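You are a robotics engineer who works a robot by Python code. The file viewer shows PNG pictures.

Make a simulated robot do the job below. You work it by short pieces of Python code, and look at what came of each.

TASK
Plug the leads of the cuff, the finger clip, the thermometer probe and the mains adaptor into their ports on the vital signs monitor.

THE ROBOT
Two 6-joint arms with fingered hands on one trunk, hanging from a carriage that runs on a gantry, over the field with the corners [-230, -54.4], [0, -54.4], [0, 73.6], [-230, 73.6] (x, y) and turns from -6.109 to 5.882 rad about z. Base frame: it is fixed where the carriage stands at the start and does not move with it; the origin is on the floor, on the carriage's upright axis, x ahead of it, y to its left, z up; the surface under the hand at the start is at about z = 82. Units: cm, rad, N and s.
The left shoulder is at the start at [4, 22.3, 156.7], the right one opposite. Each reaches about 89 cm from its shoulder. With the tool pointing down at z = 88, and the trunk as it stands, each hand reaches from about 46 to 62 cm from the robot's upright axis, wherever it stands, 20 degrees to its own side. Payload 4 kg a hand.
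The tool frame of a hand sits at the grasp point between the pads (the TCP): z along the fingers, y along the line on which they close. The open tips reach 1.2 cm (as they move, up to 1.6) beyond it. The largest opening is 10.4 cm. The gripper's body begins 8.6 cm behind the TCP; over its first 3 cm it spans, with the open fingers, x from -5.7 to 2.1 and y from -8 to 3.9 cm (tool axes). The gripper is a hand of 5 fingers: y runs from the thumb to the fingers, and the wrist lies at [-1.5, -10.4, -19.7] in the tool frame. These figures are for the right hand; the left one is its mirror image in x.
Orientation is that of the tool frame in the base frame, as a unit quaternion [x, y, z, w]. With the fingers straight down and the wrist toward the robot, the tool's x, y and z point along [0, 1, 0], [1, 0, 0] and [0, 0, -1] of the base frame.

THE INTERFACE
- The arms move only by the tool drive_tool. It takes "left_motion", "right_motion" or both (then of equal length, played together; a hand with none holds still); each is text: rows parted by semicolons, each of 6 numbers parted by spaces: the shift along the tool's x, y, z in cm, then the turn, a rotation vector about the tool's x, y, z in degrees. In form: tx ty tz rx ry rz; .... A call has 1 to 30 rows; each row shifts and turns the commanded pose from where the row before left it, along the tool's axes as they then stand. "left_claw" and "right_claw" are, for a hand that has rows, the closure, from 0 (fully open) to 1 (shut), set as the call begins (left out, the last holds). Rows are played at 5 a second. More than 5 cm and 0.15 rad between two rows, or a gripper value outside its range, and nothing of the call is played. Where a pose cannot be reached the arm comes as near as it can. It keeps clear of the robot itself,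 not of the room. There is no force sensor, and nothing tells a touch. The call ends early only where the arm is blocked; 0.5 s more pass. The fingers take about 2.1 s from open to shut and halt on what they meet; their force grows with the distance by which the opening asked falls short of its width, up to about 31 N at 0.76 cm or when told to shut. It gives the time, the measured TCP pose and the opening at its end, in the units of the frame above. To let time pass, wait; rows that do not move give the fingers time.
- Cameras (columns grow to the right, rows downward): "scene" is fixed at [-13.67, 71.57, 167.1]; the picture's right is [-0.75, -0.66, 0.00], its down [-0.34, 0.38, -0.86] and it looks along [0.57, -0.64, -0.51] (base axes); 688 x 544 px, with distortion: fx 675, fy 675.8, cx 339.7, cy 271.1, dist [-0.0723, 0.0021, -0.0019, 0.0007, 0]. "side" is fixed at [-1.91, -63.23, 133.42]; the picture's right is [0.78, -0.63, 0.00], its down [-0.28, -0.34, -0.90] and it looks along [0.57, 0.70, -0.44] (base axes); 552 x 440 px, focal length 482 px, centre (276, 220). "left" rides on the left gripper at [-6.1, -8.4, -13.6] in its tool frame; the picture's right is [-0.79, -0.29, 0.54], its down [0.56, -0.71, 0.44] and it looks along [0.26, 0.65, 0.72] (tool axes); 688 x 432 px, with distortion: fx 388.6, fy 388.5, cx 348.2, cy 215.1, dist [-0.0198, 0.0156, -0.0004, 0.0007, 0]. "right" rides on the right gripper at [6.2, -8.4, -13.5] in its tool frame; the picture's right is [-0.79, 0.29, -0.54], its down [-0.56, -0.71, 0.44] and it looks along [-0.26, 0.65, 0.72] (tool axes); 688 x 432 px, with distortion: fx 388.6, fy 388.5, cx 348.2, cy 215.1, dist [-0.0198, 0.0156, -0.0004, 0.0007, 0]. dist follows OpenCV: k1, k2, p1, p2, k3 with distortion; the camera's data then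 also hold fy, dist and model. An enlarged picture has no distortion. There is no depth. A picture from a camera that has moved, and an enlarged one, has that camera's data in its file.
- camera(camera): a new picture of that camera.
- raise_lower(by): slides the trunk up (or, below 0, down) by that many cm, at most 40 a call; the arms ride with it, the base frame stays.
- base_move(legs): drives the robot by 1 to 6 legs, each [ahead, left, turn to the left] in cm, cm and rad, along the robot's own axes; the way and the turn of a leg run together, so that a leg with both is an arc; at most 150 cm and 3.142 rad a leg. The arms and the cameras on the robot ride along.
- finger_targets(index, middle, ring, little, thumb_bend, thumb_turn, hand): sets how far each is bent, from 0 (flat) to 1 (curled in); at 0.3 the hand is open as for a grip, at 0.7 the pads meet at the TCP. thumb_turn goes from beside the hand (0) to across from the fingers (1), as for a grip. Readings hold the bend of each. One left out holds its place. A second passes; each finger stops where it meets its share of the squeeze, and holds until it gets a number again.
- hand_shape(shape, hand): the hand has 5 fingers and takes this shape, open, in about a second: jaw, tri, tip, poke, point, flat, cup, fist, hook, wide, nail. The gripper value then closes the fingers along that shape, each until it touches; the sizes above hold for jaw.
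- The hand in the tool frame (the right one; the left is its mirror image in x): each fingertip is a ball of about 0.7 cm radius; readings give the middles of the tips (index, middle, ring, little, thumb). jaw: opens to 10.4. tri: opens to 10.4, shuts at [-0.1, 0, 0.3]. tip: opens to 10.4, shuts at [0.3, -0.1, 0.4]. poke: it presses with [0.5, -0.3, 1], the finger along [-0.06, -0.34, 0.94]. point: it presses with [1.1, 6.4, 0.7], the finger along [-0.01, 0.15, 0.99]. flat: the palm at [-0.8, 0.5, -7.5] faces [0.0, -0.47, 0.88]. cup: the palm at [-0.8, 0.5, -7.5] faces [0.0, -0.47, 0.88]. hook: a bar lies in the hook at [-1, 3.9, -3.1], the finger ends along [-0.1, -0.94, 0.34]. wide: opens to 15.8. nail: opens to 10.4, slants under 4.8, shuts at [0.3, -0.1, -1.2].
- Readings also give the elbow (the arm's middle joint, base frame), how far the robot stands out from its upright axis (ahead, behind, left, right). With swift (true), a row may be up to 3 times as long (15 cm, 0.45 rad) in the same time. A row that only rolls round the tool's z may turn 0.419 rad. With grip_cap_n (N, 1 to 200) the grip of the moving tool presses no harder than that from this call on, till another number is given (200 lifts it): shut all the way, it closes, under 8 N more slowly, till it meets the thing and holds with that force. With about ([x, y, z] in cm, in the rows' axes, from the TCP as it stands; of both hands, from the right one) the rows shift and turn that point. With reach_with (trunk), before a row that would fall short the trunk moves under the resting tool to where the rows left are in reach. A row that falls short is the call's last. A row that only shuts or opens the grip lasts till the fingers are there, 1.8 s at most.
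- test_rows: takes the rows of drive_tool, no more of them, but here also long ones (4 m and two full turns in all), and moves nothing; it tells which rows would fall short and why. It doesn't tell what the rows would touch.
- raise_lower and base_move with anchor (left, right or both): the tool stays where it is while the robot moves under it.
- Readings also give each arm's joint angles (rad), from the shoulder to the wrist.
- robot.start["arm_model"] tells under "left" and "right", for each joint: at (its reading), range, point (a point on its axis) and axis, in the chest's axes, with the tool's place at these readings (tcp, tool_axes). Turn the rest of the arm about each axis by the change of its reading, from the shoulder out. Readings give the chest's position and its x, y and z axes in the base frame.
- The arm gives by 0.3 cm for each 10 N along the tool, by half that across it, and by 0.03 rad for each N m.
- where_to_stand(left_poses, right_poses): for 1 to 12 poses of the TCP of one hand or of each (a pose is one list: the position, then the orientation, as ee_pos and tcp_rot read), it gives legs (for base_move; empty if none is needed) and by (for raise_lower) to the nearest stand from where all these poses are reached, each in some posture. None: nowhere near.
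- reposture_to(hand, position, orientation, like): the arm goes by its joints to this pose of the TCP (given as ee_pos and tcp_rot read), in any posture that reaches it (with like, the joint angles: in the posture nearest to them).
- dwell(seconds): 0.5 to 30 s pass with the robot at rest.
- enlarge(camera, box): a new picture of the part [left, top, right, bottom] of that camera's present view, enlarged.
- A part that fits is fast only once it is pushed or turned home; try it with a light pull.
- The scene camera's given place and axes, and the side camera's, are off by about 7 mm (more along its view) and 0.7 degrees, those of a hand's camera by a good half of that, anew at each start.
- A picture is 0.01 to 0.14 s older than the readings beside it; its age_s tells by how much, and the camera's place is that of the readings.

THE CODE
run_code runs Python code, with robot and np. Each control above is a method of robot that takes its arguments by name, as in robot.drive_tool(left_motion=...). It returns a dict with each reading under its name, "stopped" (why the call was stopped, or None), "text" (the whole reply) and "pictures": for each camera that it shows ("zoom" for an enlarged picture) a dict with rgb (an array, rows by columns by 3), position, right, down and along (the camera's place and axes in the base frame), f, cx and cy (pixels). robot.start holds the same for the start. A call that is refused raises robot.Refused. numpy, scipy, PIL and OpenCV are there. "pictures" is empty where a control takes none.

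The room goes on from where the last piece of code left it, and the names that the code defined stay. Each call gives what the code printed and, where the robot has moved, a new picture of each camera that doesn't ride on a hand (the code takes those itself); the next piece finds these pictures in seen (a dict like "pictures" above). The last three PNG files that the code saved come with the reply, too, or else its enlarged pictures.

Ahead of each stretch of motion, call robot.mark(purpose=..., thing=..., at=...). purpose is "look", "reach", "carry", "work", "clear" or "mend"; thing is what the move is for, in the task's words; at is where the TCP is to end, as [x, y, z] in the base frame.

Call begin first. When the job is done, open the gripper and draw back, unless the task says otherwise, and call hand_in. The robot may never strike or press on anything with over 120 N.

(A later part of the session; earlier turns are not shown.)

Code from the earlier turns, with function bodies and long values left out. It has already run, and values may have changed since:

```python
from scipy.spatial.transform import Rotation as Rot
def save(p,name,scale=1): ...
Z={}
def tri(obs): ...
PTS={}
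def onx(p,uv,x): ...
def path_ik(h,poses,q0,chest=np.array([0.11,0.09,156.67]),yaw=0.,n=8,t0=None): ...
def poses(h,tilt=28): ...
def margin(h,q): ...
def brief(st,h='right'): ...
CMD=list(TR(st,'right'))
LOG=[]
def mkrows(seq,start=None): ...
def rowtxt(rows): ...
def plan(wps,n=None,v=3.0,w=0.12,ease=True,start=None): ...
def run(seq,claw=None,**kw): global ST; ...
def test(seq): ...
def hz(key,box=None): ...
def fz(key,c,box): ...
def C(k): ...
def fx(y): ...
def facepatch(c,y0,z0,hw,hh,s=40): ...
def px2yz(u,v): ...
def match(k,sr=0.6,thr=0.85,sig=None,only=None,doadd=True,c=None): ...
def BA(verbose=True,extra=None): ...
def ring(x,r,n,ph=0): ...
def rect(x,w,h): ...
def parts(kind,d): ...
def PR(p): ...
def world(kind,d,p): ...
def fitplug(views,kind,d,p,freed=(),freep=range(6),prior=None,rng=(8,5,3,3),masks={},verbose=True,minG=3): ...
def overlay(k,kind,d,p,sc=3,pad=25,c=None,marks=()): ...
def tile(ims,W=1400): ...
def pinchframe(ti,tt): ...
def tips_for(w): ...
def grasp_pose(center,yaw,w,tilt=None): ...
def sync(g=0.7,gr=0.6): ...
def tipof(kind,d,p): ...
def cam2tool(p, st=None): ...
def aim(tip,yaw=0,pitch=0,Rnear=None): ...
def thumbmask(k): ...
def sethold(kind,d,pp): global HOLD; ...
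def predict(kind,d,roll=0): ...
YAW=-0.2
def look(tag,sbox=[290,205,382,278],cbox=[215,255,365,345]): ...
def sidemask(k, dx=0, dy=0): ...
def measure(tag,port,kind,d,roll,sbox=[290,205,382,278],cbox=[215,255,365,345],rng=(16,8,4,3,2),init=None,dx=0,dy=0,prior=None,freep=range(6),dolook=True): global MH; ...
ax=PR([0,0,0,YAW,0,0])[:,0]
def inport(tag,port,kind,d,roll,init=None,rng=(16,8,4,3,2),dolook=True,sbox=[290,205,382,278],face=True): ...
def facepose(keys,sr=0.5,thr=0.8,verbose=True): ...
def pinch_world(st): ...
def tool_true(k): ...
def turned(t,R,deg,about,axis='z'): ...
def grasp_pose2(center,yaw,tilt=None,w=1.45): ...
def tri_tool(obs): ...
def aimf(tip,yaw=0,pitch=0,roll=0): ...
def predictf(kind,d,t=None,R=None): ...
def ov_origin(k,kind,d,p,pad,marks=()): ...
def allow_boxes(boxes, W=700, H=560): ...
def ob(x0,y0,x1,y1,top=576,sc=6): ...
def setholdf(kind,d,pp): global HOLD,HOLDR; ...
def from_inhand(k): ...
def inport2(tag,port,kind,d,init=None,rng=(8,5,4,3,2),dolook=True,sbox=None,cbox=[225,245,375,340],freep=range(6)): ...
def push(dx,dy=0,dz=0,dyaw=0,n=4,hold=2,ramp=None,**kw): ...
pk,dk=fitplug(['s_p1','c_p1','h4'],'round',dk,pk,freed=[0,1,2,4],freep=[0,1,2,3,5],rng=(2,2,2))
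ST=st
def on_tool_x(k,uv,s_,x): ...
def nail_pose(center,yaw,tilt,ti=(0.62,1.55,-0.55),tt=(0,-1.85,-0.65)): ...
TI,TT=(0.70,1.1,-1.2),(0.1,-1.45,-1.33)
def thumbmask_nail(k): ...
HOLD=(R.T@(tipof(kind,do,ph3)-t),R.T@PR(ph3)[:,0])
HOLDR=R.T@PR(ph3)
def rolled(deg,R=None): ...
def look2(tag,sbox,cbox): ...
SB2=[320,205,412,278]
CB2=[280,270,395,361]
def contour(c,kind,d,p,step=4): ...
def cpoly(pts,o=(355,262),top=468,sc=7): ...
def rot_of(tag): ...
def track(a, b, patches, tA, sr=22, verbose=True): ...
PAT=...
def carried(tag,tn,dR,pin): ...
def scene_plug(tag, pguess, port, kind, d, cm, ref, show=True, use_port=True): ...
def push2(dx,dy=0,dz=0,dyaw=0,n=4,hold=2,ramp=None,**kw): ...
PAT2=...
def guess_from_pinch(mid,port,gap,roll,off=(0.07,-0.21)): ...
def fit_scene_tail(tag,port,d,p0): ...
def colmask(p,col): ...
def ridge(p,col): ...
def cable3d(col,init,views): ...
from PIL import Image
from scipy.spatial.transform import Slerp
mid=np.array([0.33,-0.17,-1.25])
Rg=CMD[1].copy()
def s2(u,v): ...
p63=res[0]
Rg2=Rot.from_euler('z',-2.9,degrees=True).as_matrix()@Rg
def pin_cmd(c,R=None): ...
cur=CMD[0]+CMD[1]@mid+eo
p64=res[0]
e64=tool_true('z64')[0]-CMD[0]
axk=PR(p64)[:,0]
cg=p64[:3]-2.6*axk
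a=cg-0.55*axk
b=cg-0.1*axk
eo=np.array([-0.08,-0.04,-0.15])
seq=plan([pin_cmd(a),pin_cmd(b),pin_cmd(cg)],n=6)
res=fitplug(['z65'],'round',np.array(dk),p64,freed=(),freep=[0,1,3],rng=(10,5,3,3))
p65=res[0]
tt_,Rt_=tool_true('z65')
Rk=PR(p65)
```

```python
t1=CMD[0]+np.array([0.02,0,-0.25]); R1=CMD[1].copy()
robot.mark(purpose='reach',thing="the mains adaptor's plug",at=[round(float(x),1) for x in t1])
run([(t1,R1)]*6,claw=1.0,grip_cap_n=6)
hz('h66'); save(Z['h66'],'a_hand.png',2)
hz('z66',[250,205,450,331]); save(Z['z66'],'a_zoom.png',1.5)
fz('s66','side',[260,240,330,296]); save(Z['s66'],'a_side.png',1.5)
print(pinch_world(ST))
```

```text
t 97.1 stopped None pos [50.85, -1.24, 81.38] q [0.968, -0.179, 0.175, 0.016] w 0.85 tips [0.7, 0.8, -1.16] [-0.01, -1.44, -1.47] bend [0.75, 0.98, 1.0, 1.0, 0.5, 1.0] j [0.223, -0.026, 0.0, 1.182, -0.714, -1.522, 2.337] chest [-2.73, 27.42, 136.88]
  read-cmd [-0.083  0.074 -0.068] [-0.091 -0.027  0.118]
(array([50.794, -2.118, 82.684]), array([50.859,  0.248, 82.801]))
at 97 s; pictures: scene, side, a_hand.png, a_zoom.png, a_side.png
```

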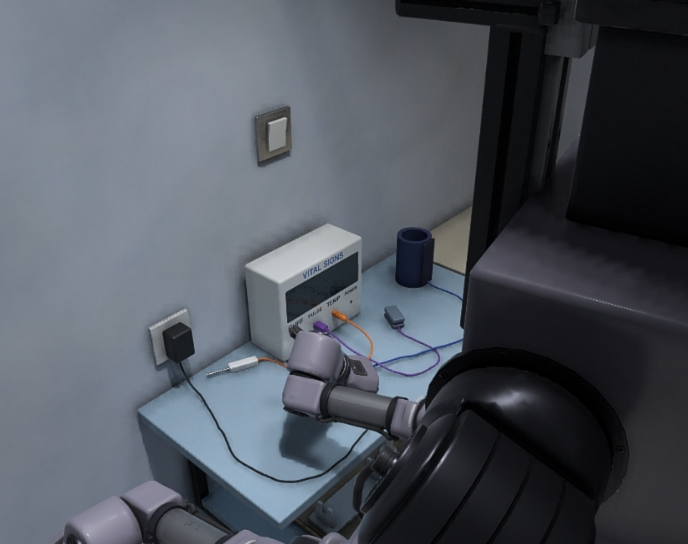

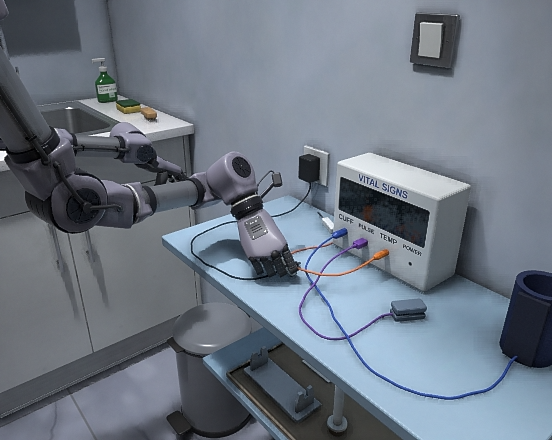

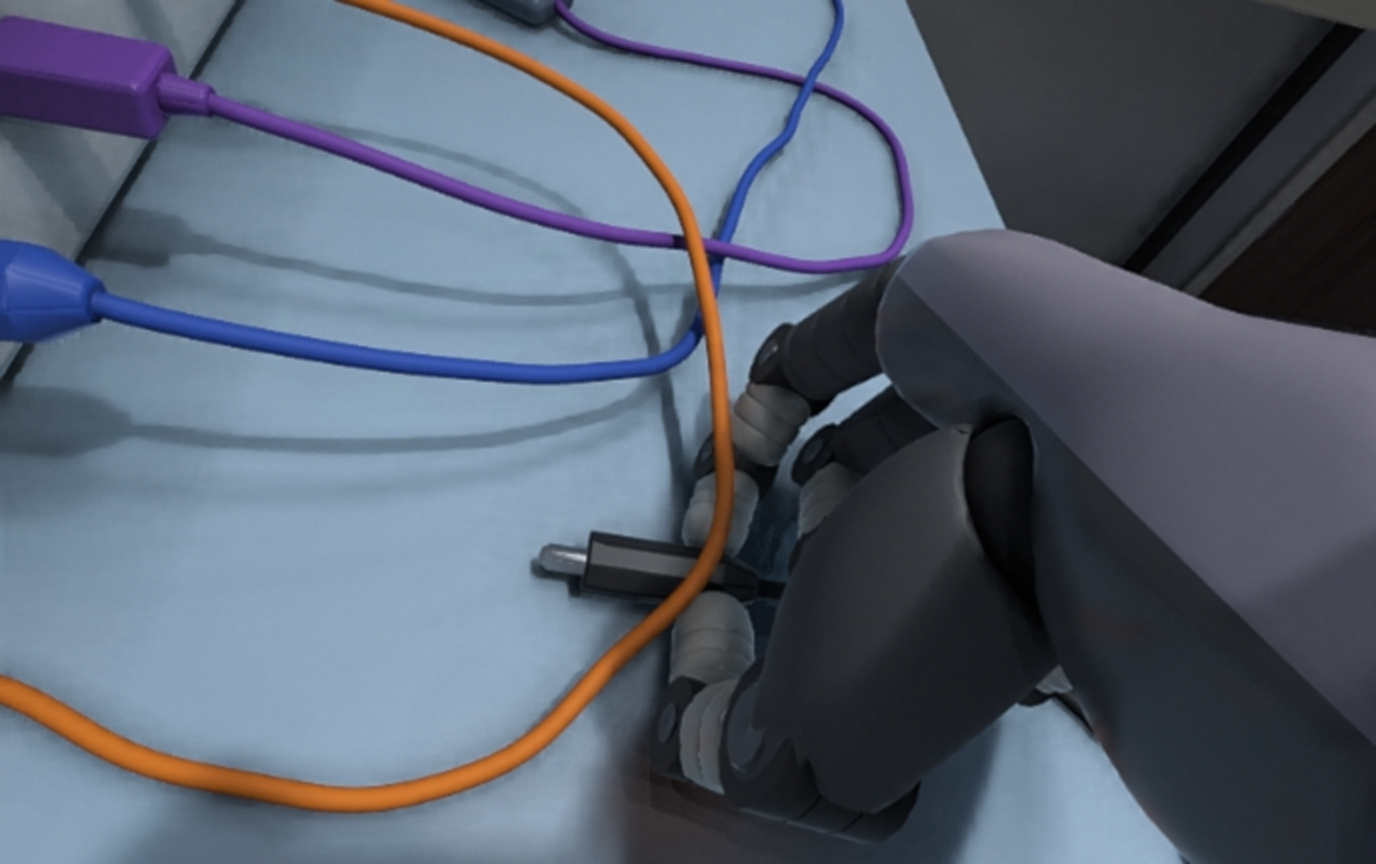

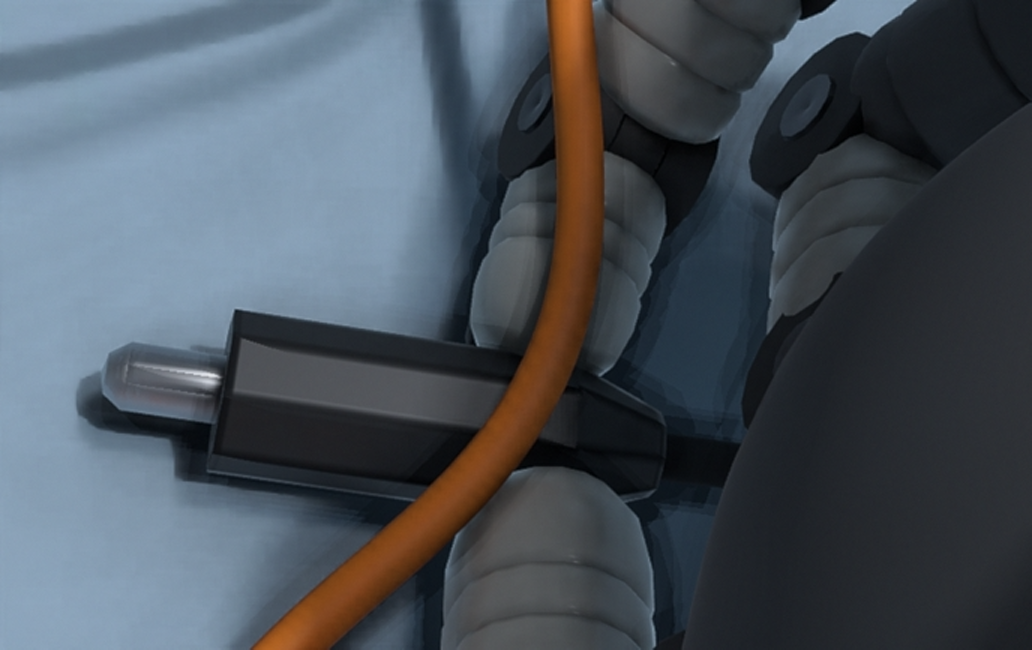

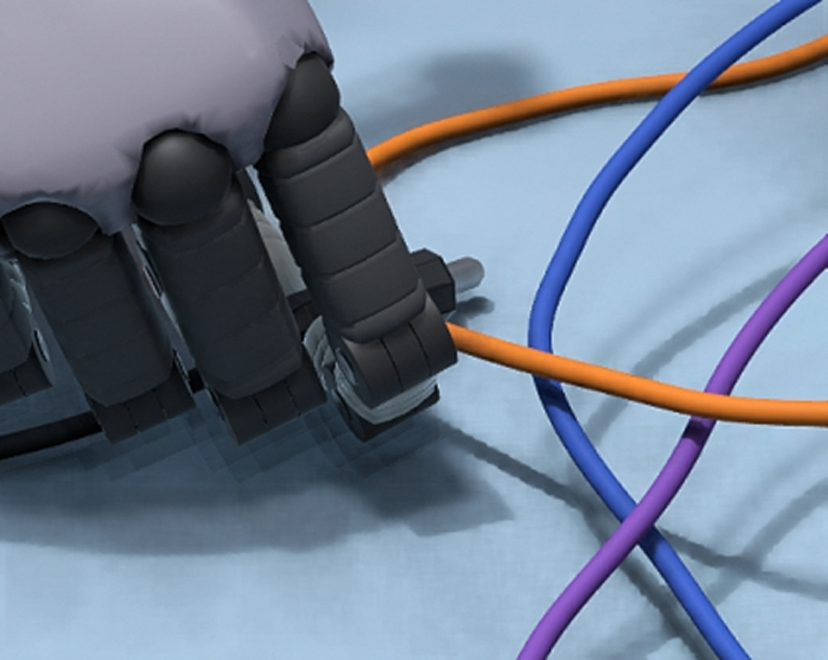

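```python
t1,R1=CMD[0].copy(),CMD[1].copy()
wps=[(t1+np.array([-0.15,0,0.55]),R1),(t1+np.array([-2.2,-0.1,0.85]),R1),(t1+np.array([-5.6,-1.2,1.0]),R1)]
seq=plan(wps,n=9)
for t,R in seq: print(np.round(t-t1,2))
test(seq)
robot.mark(purpose='carry',thing="the mains adaptor's plug",at=[round(float(x),1) for x in seq[-1][0]])
run(seq)
hz('h67'); save(Z['h67'],'a_hand.png',2)
hz('z67',[250,205,450,331]); save(Z['z67'],'a_zoom.png',1.5)
fz('s67','side',[235,235,335,315]); save(Z['s67'],'a_side.png',1.5)
print(pinch_world(ST))
```

```text
[-0.14  0.    0.54]
[-0.53 -0.01  0.69]
[-1.32 -0.04  0.79]
[-2.23 -0.1   0.85]
[-3.07 -0.23  0.91]
[-3.85 -0.45  0.95]
[-4.54 -0.71  0.98]
[-5.1  -0.96  1.  ]
[-5.6 -1.2  1. ]
every row is in reach
right fingertips at the last pose, as now bent (base frame): [[45.2, -3.4, 83.7], [42.8, -1.3, 87.1], [41.1, -0.5, 87.3], [39.7, 0.4, 87.2], [45.4, -1.0, 83.7]]
t 99.4 stopped None pos [45.34, -2.68, 82.26] q [0.968, -0.179, 0.175, 0.016] w 0.72 tips [0.7, 0.8, -1.16] [0.05, -1.58, -1.38] bend [0.75, 0.97, 0.99, 1.0, 0.5, 1.0] j [0.047, -0.024, 0.0, 1.428, -0.714, -1.573, 2.288] chest [-2.75, 27.41, 136.87]
  read-cmd [ 0.007 -0.166 -0.188] [-0.091 -0.027  0.118]
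(array([45.284, -3.558, 83.564]), array([45.48 , -1.09 , 83.622]))
at 99 s; pictures: scene, side, a_hand.png, a_zoom.png, a_side.png
```

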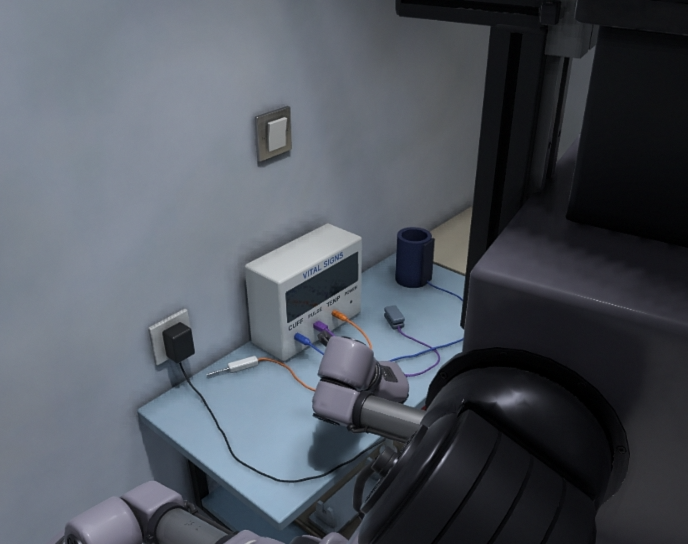

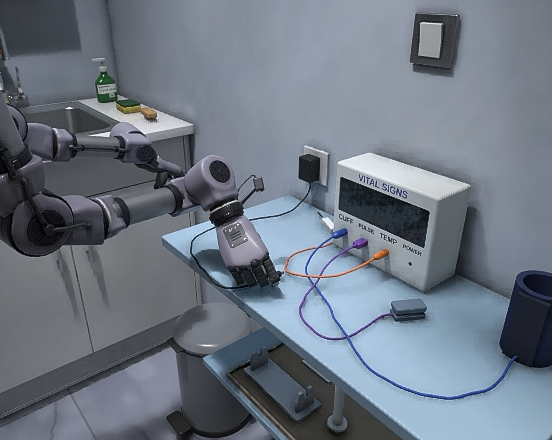

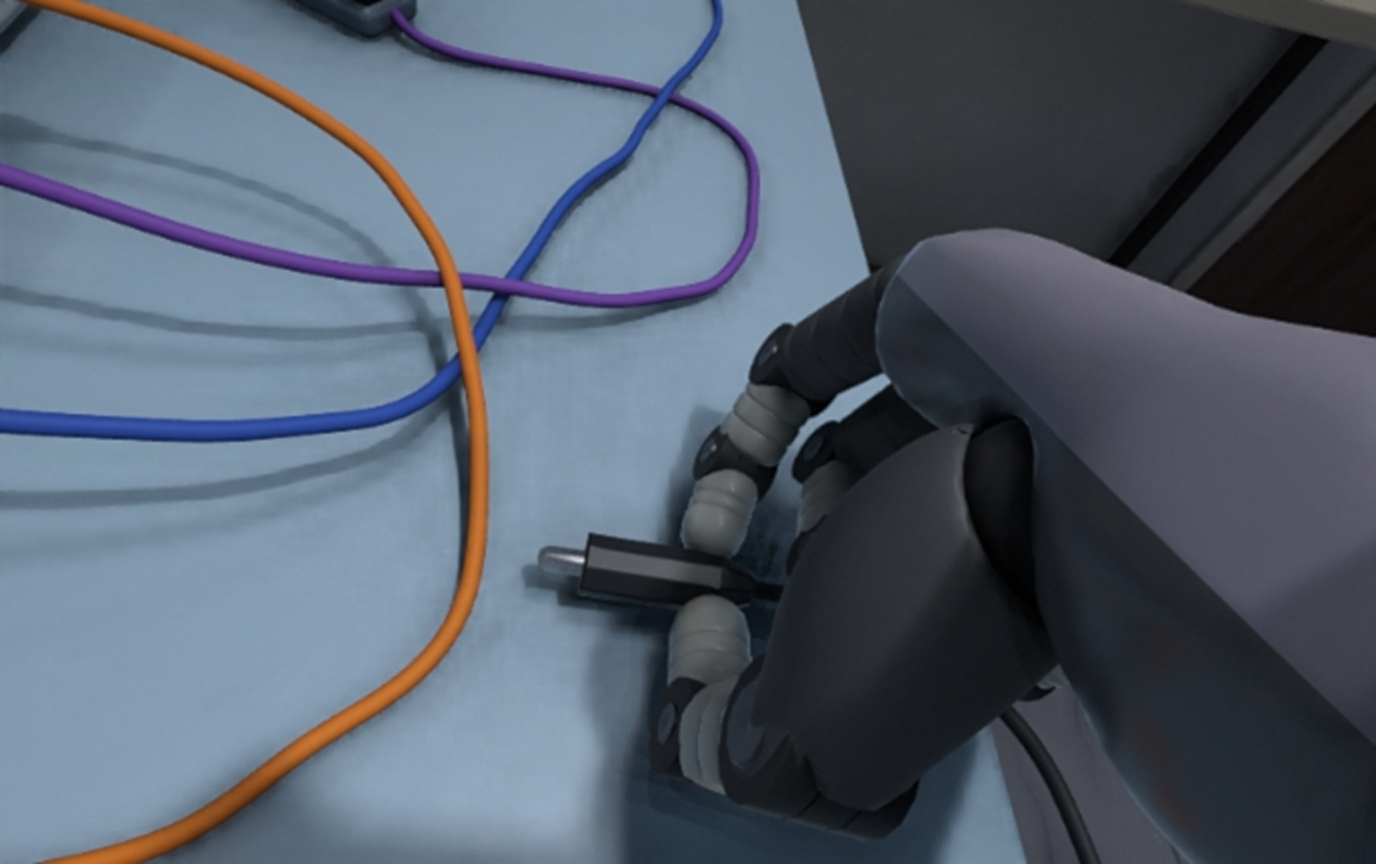

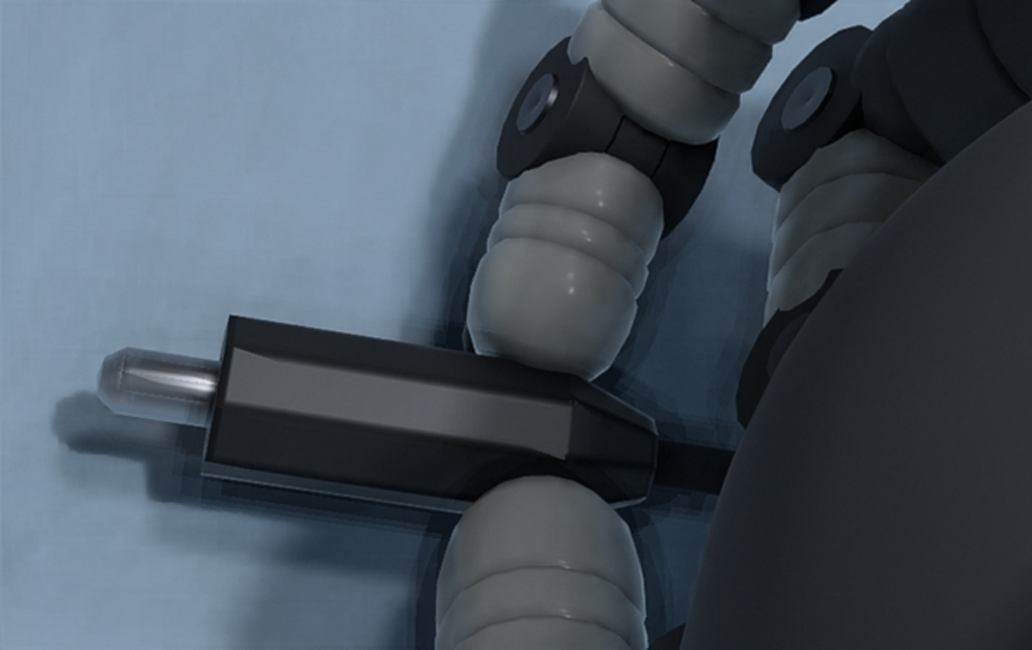

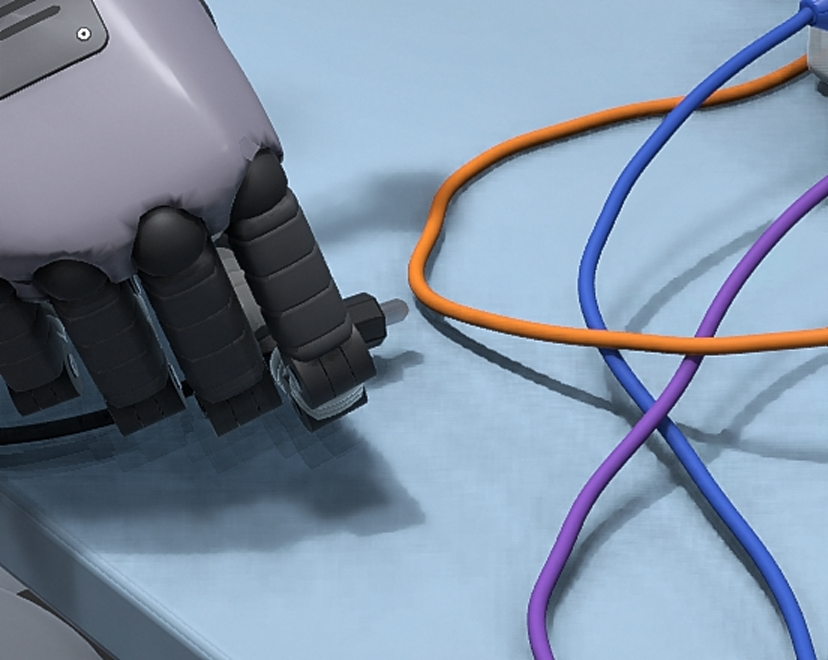

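```python
tt_,Rt_=tool_true('z67'); print(tt_-CMD[0])
g=np.array([47.95,-2.6,83.6,-6.5,0,-1.5])
mk=thumbmask_nail('z67')
print(type(mk), np.shape(mk) if not isinstance(mk,list) else len(mk))
res=fitplug(['z67'],'round',np.array(dk),g,freed=(),freep=[0,1,3],rng=(25,14,8,5),masks={'z67':mk})
res=fitplug(['z67'],'round',np.array(dk),res[0],freed=(),freep=[0,1,2,3,4],rng=(5,3,3),masks={'z67':mk})
p67=res[0]
Image.fromarray(overlay('z67','round',np.array(dk),p67,sc=2,pad=60)).save('a_hand.png')
Image.fromarray(overlay('s67','round',np.array(dk),p67,sc=5,pad=40)).save('a_side.png')
print('in tool',Rt_.T@(p67[:3]-tt_), Rt_.T@PR(p67)[:,0])
import dis
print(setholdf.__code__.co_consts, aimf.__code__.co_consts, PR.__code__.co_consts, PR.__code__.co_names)
```

```text
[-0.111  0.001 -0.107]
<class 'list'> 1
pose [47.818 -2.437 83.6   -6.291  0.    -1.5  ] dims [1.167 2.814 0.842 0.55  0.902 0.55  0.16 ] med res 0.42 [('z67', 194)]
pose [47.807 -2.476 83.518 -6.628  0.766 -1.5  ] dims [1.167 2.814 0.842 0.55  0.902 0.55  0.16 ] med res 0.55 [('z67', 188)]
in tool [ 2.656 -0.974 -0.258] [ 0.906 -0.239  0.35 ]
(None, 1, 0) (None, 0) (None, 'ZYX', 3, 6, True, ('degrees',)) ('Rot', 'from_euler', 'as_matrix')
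at 99 s; pictures: a_hand.png, a_side.png
```

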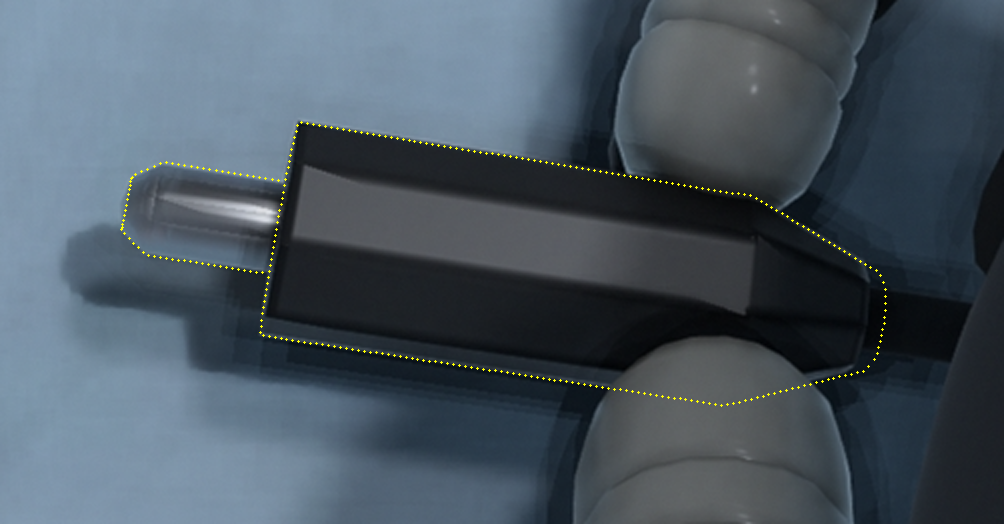

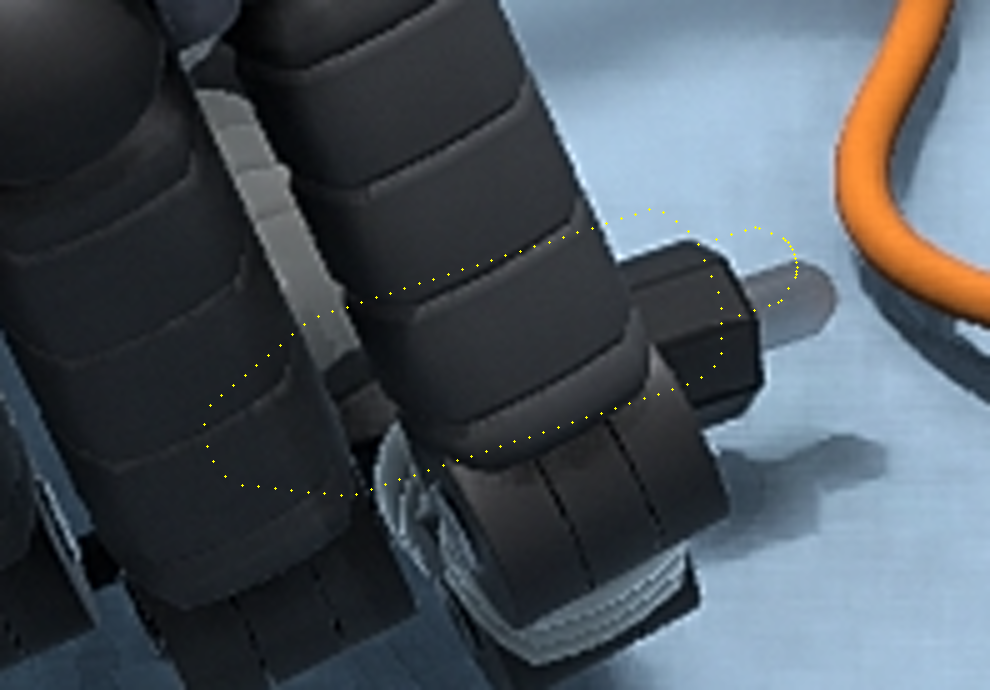

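```python
fz('scl','side',[380,285,440,333]); fz('ccl','scene',[370,295,420,335])
W=Image.new('RGB',(1240,544)); W.paste(Image.fromarray(Z['scl']['rgb']),(0,0)); W.paste(Image.fromarray(Z['ccl']['rgb']),(552,0)); W.save('a_clip.png')
pp=p67.copy(); pp[4]=0.0; pp[5]=0.0
setholdf('round',dk,pp)
print(HOLD,HOLDR)
port=np.array(PTS['power'])
tA,RA=aimf(port-2.2*ax,YAW,0,22)
print(tA,RA)
t1,R1=CMD[0].copy(),CMD[1].copy()
sl=Slerp([0,1],Rot.from_matrix([R1,RA]))
def attip(tip,f):
    R=sl(f).as_matrix(); return (np.array(tip)-R@HOLD,R)
print('tip now',t1+R1@HOLD)
wps=[attip([48.7,-3.3,86.0],0.03),attip([49.8,-8,89.0],0.25),attip([53.5,-15,89.6],0.65),attip([59,-19.1,87.9],0.97),(tA,RA)]
seq=plan(wps,n=18)
for t,R in seq: print(np.round(t+R@HOLD,2),'cam',np.round(t+R@np.array([6.2,-8.4,-13.5]),1))
test(seq)
```

```text
(array([ 3.336, -1.167,  0.122]), array([ 0.908, -0.244,  0.341])) [[ 0.908 -0.24   0.344]
 [-0.244 -0.969 -0.033]
 [ 0.341 -0.054 -0.939]]
[ 59.506 -19.468  85.843] [[ 0.907 -0.247  0.342]
 [-0.355 -0.885  0.3  ]
 [ 0.229 -0.394 -0.89 ]]
Traceback (most recent call last):
  File "code108", line 14, in <module>
    print('tip now',t1+R1@HOLD)
                       ~~^~~~~
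ValueError: matmul: Input operand 1 has a mismatch in its core dimension 0, with gufunc signature (n?,k),(k,m?)->(n?,m?) (size 2 is different from 3)
at 99 s; pictures: a_clip.png
```

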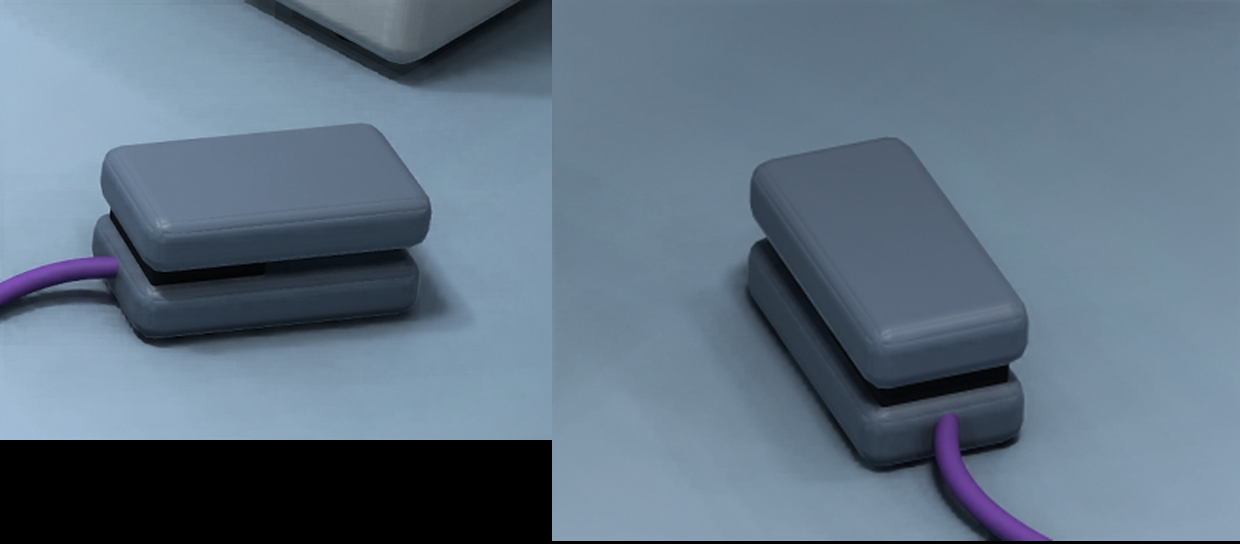

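```python
cs,cc=C('scl'),C('ccl')
# top corners of the clip: near-lead right, near-lead left, far left, far right
for a,b in [((160,222),(1018-552,305)),((112,152),(880-552,337)),((370,127),(760-552,168)),((425,197),(900-552,141))]:
    print(tri([(cs,a),(cc,b)]))
H0=HOLD[0]
def attip(tip,f):
    R=sl(f).as_matrix(); return (np.array(tip)-R@H0,R)
print('tip now',t1+R1@H0)
wps=[attip([48.7,-3.3,86.0],0.03),attip([49.8,-8,89.0],0.25),attip([53.5,-15,89.6],0.65),attip([59,-19.1,87.9],0.97),(tA,RA)]
seq=plan(wps,n=18)
for t,R in seq: print(np.round(t+R@H0,2),'cam',np.round(t+R@np.array([6.2,-8.4,-13.5]),1))
test(seq)
```

```text
(array([ 54.852, -25.04 ,  84.628]), [0.007, 0.007])
(array([ 56.024, -23.032,  84.526]), [0.016, 0.016])
(array([ 60.417, -25.557,  84.498]), [0.011, 0.011])
(array([ 59.183, -27.6  ,  84.585]), [0.057, 0.057])
tip now [48.703 -2.58  83.518]
[48.7  -2.81 84.74] cam [49.2  4.2 98.8]
[48.7  -3.2  85.81] cam [49.2  3.7 99.9]
[48.75 -3.84 86.72] cam [ 49.2   2.8 100.9]
[48.97 -4.93 87.65] cam [ 49.4   1.4 102. ]
[49.33 -6.36 88.47] cam [ 49.7  -0.3 102.9]
[49.77 -7.91 88.98] cam [ 50.1  -2.2 103.6]
[50.33 -9.47 89.21] cam [ 50.5  -4.3 104. ]
[ 51.11 -11.21  89.39] cam [ 51.2  -6.5 104.4]
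[ 52.06 -12.94  89.53] cam [ 52.1  -8.8 104.7]
[ 53.11 -14.51  89.59] cam [ 53.1 -10.9 104.9]
[ 54.24 -15.84  89.52] cam [ 54.1 -12.8 104.9]
[ 55.52 -17.09  89.14] cam [ 55.4 -14.5 104.6]
[ 56.85 -18.13  88.64] cam [ 56.7 -16.  104.2]
[ 58.14 -18.83  88.16] cam [ 57.9 -17.1 103.8]
[ 59.35 -19.17  87.8 ] cam [ 59.1 -17.7 103.4]
[ 60.53 -19.39  87.5 ] cam [ 60.3 -18.  103.1]
[ 61.7  -19.53  87.22] cam [ 61.4 -18.2 102.9]
[ 62.86 -19.58  86.96] cam [ 62.6 -18.3 102.6]
every row is in reach
right fingertips at the last pose, as now bent (base frame): [[59.5, -20.7, 86.6], [56.9, -20.3, 90.4], [55.1, -19.8, 90.8], [53.6, -19.2, 91.1], [59.4, -18.5, 87.5]]
at 99 s; pictures: scene, side
```

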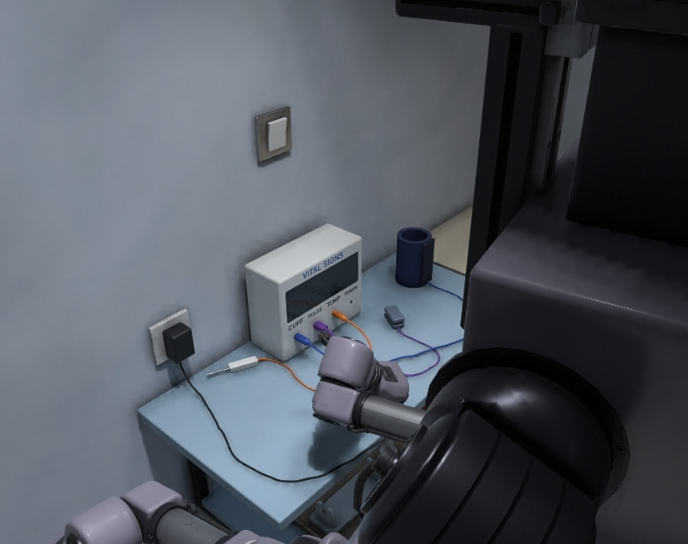

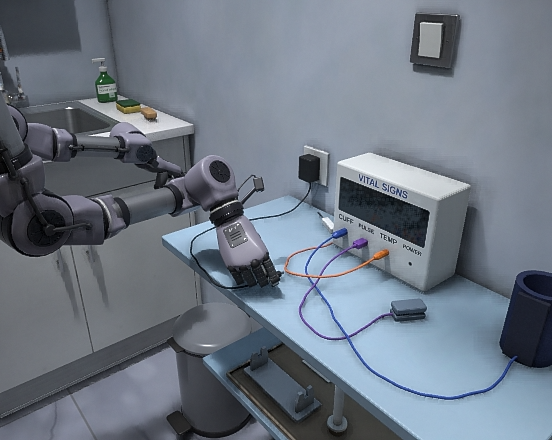

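```python
for k in ['h36c','h37c','h38c','h39c','h40c','h41c','h42c','h43c','h44c','h45c','h46c']:
    t,R=tool_true(k); print(k,np.round(C(k)['position'],2),'tcp',np.round(t,2),np.round(R[2],3))
for rl in [22,24,26]:
    t,R=aimf(port+0.9*ax,YAW,0,rl); print(rl,np.round(t+R@np.array([6.2,-8.4,-13.5]),2),np.round(R[2],3))
print(SB2,CB2,PAT,PAT2)
```

```text
h36c [ 62.81 -12.64 103.06] tcp [ 59.19 -13.75  85.77] [ 0.209 -0.382 -0.9  ]
h37c [ 64.65 -13.06 103.01] tcp [ 61.1  -14.13  85.71] [ 0.209 -0.389 -0.897]
h38c [ 65.12 -12.7  102.99] tcp [ 61.61 -13.76  85.68] [ 0.211 -0.39  -0.896]
h39c [ 65.66 -12.75 103.12] tcp [ 62.1  -13.83  85.83] [ 0.208 -0.388 -0.898]
h40c [ 66.39 -12.83 103.16] tcp [ 62.8  -13.79  85.87] [ 0.209 -0.388 -0.898]
h41c [ 66.95 -12.77 103.11] tcp [ 63.41 -13.91  85.82] [ 0.211 -0.385 -0.898]
h42c [ 63.72 -12.63 103.14] tcp [ 61.79 -13.79  85.59] [ 0.294 -0.407 -0.865]
h43c [ 64.07 -12.81 103.19] tcp [ 62.02 -13.97  85.66] [ 0.288 -0.405 -0.868]
h44c [ 64.48 -12.6  103.39] tcp [ 62.36 -13.6   85.85] [ 0.289 -0.405 -0.867]
h45c [ 64.65 -12.86 103.32] tcp [ 62.5  -13.74  85.78] [ 0.285 -0.41  -0.866]
h46c [ 64.32 -12.86 103.43] tcp [ 62.3  -13.77  85.88] [ 0.292 -0.412 -0.863]
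22 [ 65.68 -18.3  102.59] [ 0.229 -0.394 -0.89 ]
24 [ 65.68 -18.84 102.62] [ 0.216 -0.424 -0.879]
26 [ 65.68 -19.39 102.64] [ 0.204 -0.455 -0.867]
[320, 205, 412, 278] [280, 270, 395, 361] [('s', (345, 410), 18, (0.7, 3.5, -2.5)), ('s', (262, 415), 16, (-1, 3.5, -2.7)), ('s', (315, 335), 18, (-1, 4, -7)), ('s', (270, 167), 14, (0, 0, -12)), ('s', (190, 193), 14, (-2, 0, -12)), ('c', (405, 322), 16, (0, -3.3, -1.8)), ('c', (420, 250), 20, (0, -4, -4.5)), ('c', (552, 330), 18, (-2.8, 0.5, -4)), ('c', (530, 265), 18, (-2, -0.5, -5.5)), ('c', (600, 358), 14, (-4.8, 2, -4.5))] [('s', (345, 410), 18, (0.7, 3.5, -2.5)), ('s', (270, 167), 14, (0, 0, -12)), ('s', (190, 193), 14, (-2, 0, -12)), ('s', (238, 62), 14, (0, -3, -14)), ('s', (157, 88), 14, (-2, -3, -14)), ('c', (405, 322), 16, (0, -3.3, -1.8)), ('c', (420, 250), 20, (0, -4, -4.5)), ('c', (660, 285), 22, (-4.5, 2, -9))]
at 99 s; pictures: none, as the robot has not moved
```

```python
robot.mark(purpose='carry',thing="the mains adaptor's plug",at=[round(float(x),1) for x in seq[-1][0]])
run(seq)
hz('h68'); save(Z['h68'],'a_hand.png',2)
SB3=[350,215,442,288]; CB3=[300,260,392,333]
fz('s68','side',SB3); fz('c68','scene',CB3)
save(Z['s68'],'a_side.png',1.5); save(Z['c68'],'a_scene.png',1.3)
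print(pinch_world(ST))
```

```text
t 103.5 stopped None pos [59.35, -19.36, 85.75] q [0.961, -0.154, 0.143, -0.18] w 0.68 tips [0.7, 0.8, -1.16] [0.05, -1.58, -1.38] bend [0.75, 0.97, 0.99, 1.0, 0.5, 1.0] j [0.428, 0.489, 0.0, 1.009, 0.147, -1.361, 1.948] chest [-2.75, 27.42, 136.87]
  read-cmd [-0.156  0.108 -0.093] [-0.071  0.61   0.429]
(array([ 59.409, -20.664,  86.629]), array([ 59.326, -18.391,  87.611]))
at 103 s; pictures: scene, side, a_hand.png, a_side.png, a_scene.png
```

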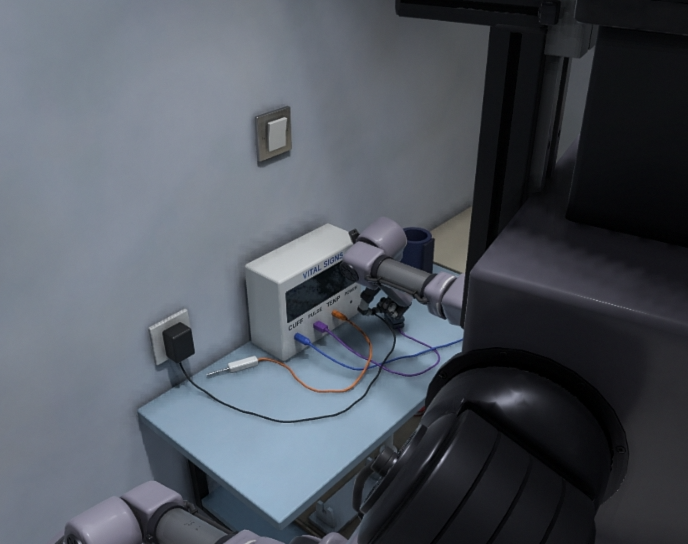

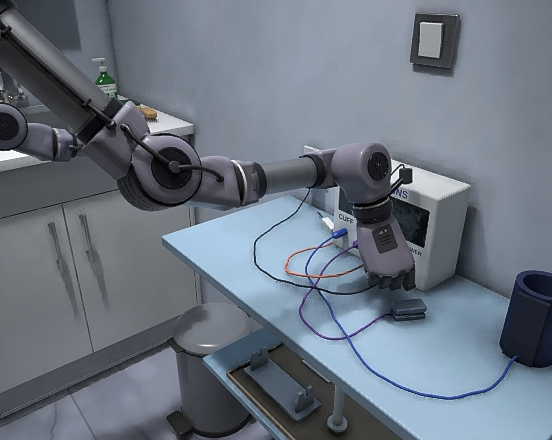

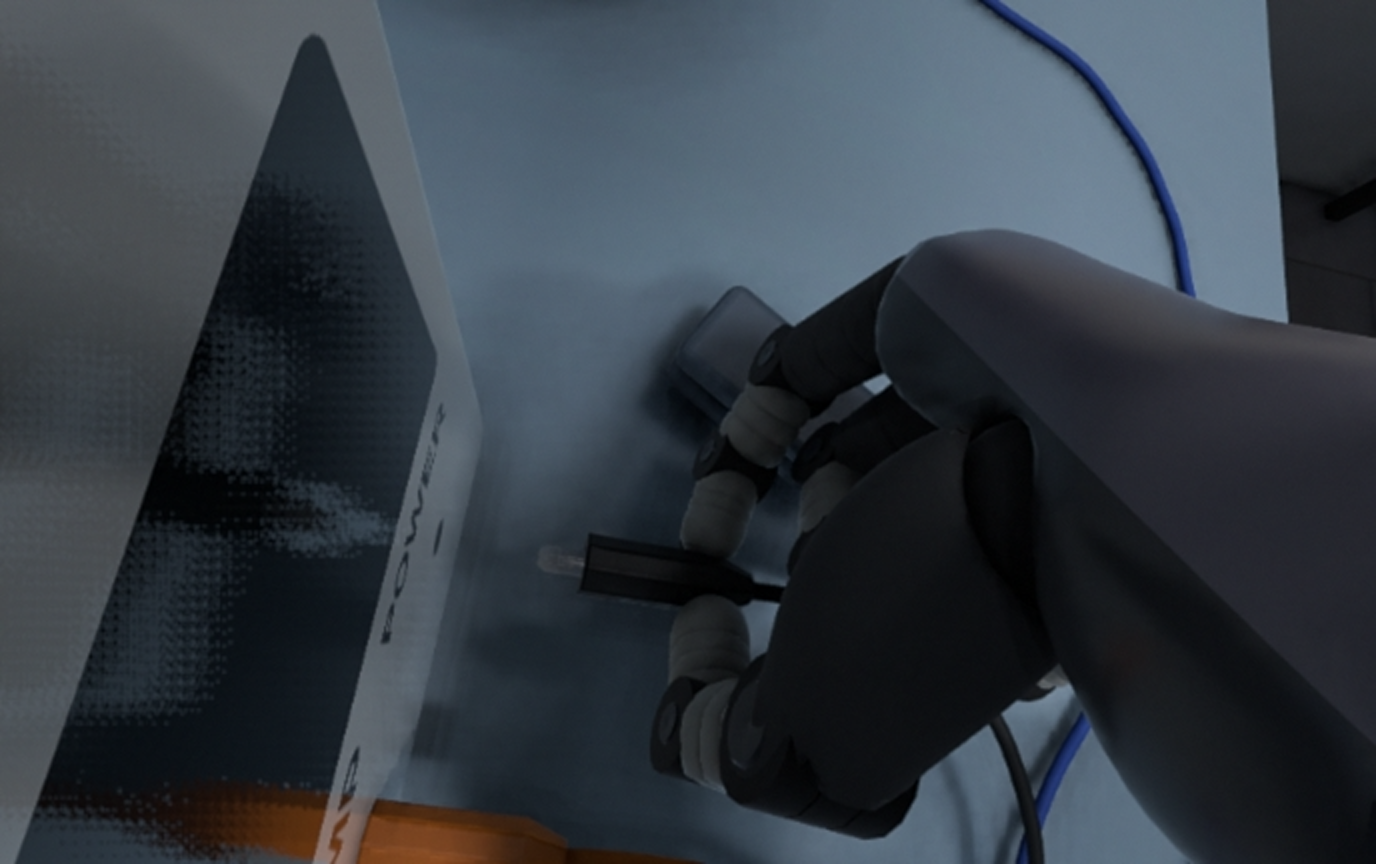

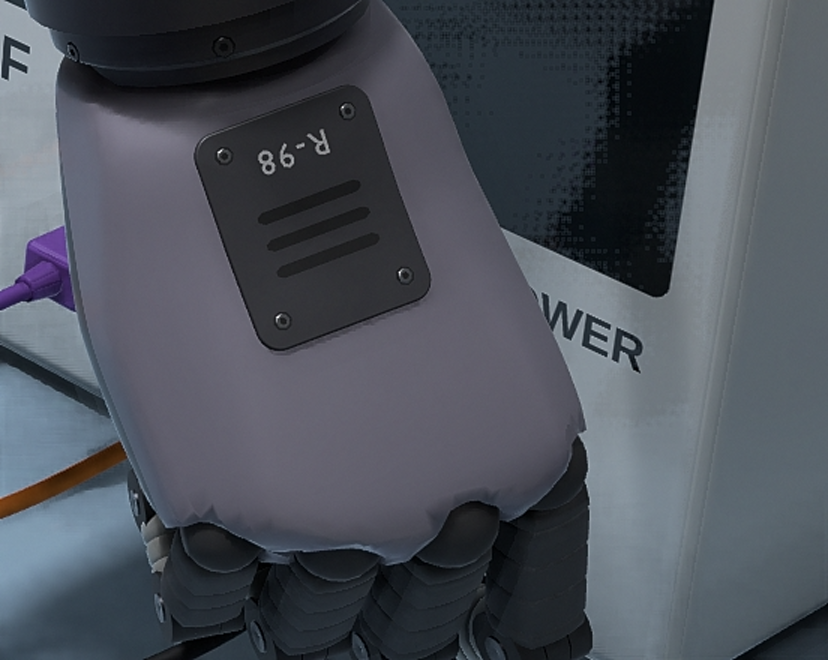

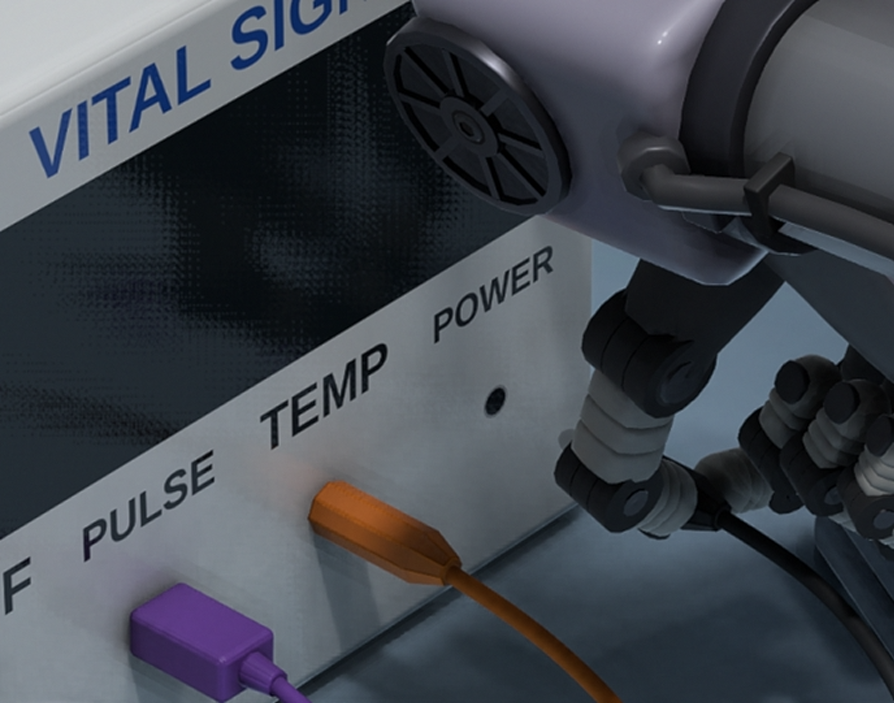

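```python
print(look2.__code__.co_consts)
SB3=[355,228,441,297]; CB3=[330,275,410,338]
look2('69',SB3,CB3)
hz('h69p',[190,215,390,341])
hz('h69q',[200,235,320,311])
W=tile([Z[k]['rgb'] for k in ['h69a','h69b','h69c','h69p']])
(W if isinstance(W,Image.Image) else Image.fromarray(W)).save('a_hand.png')
def boost(k,g=2.2,sc=2):
    a=Z[k]['rgb'].astype(float); a=np.clip(a*g,0,255).astype(np.uint8)
    return Image.fromarray(a).resize((int(a.shape[1]*sc),int(a.shape[0]*sc)),Image.LANCZOS)
boost('h69q').save('a_zoom.png'); boost('c69',1.6,1.8).save('a_scene.png')
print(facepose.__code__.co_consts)
```

```text
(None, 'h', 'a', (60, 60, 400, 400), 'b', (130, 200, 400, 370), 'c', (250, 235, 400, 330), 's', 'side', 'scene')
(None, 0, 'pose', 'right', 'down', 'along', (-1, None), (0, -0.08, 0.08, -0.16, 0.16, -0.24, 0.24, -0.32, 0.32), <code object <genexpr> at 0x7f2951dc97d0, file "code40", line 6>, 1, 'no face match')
at 103 s; pictures: a_hand.png, a_zoom.png, a_scene.png
```

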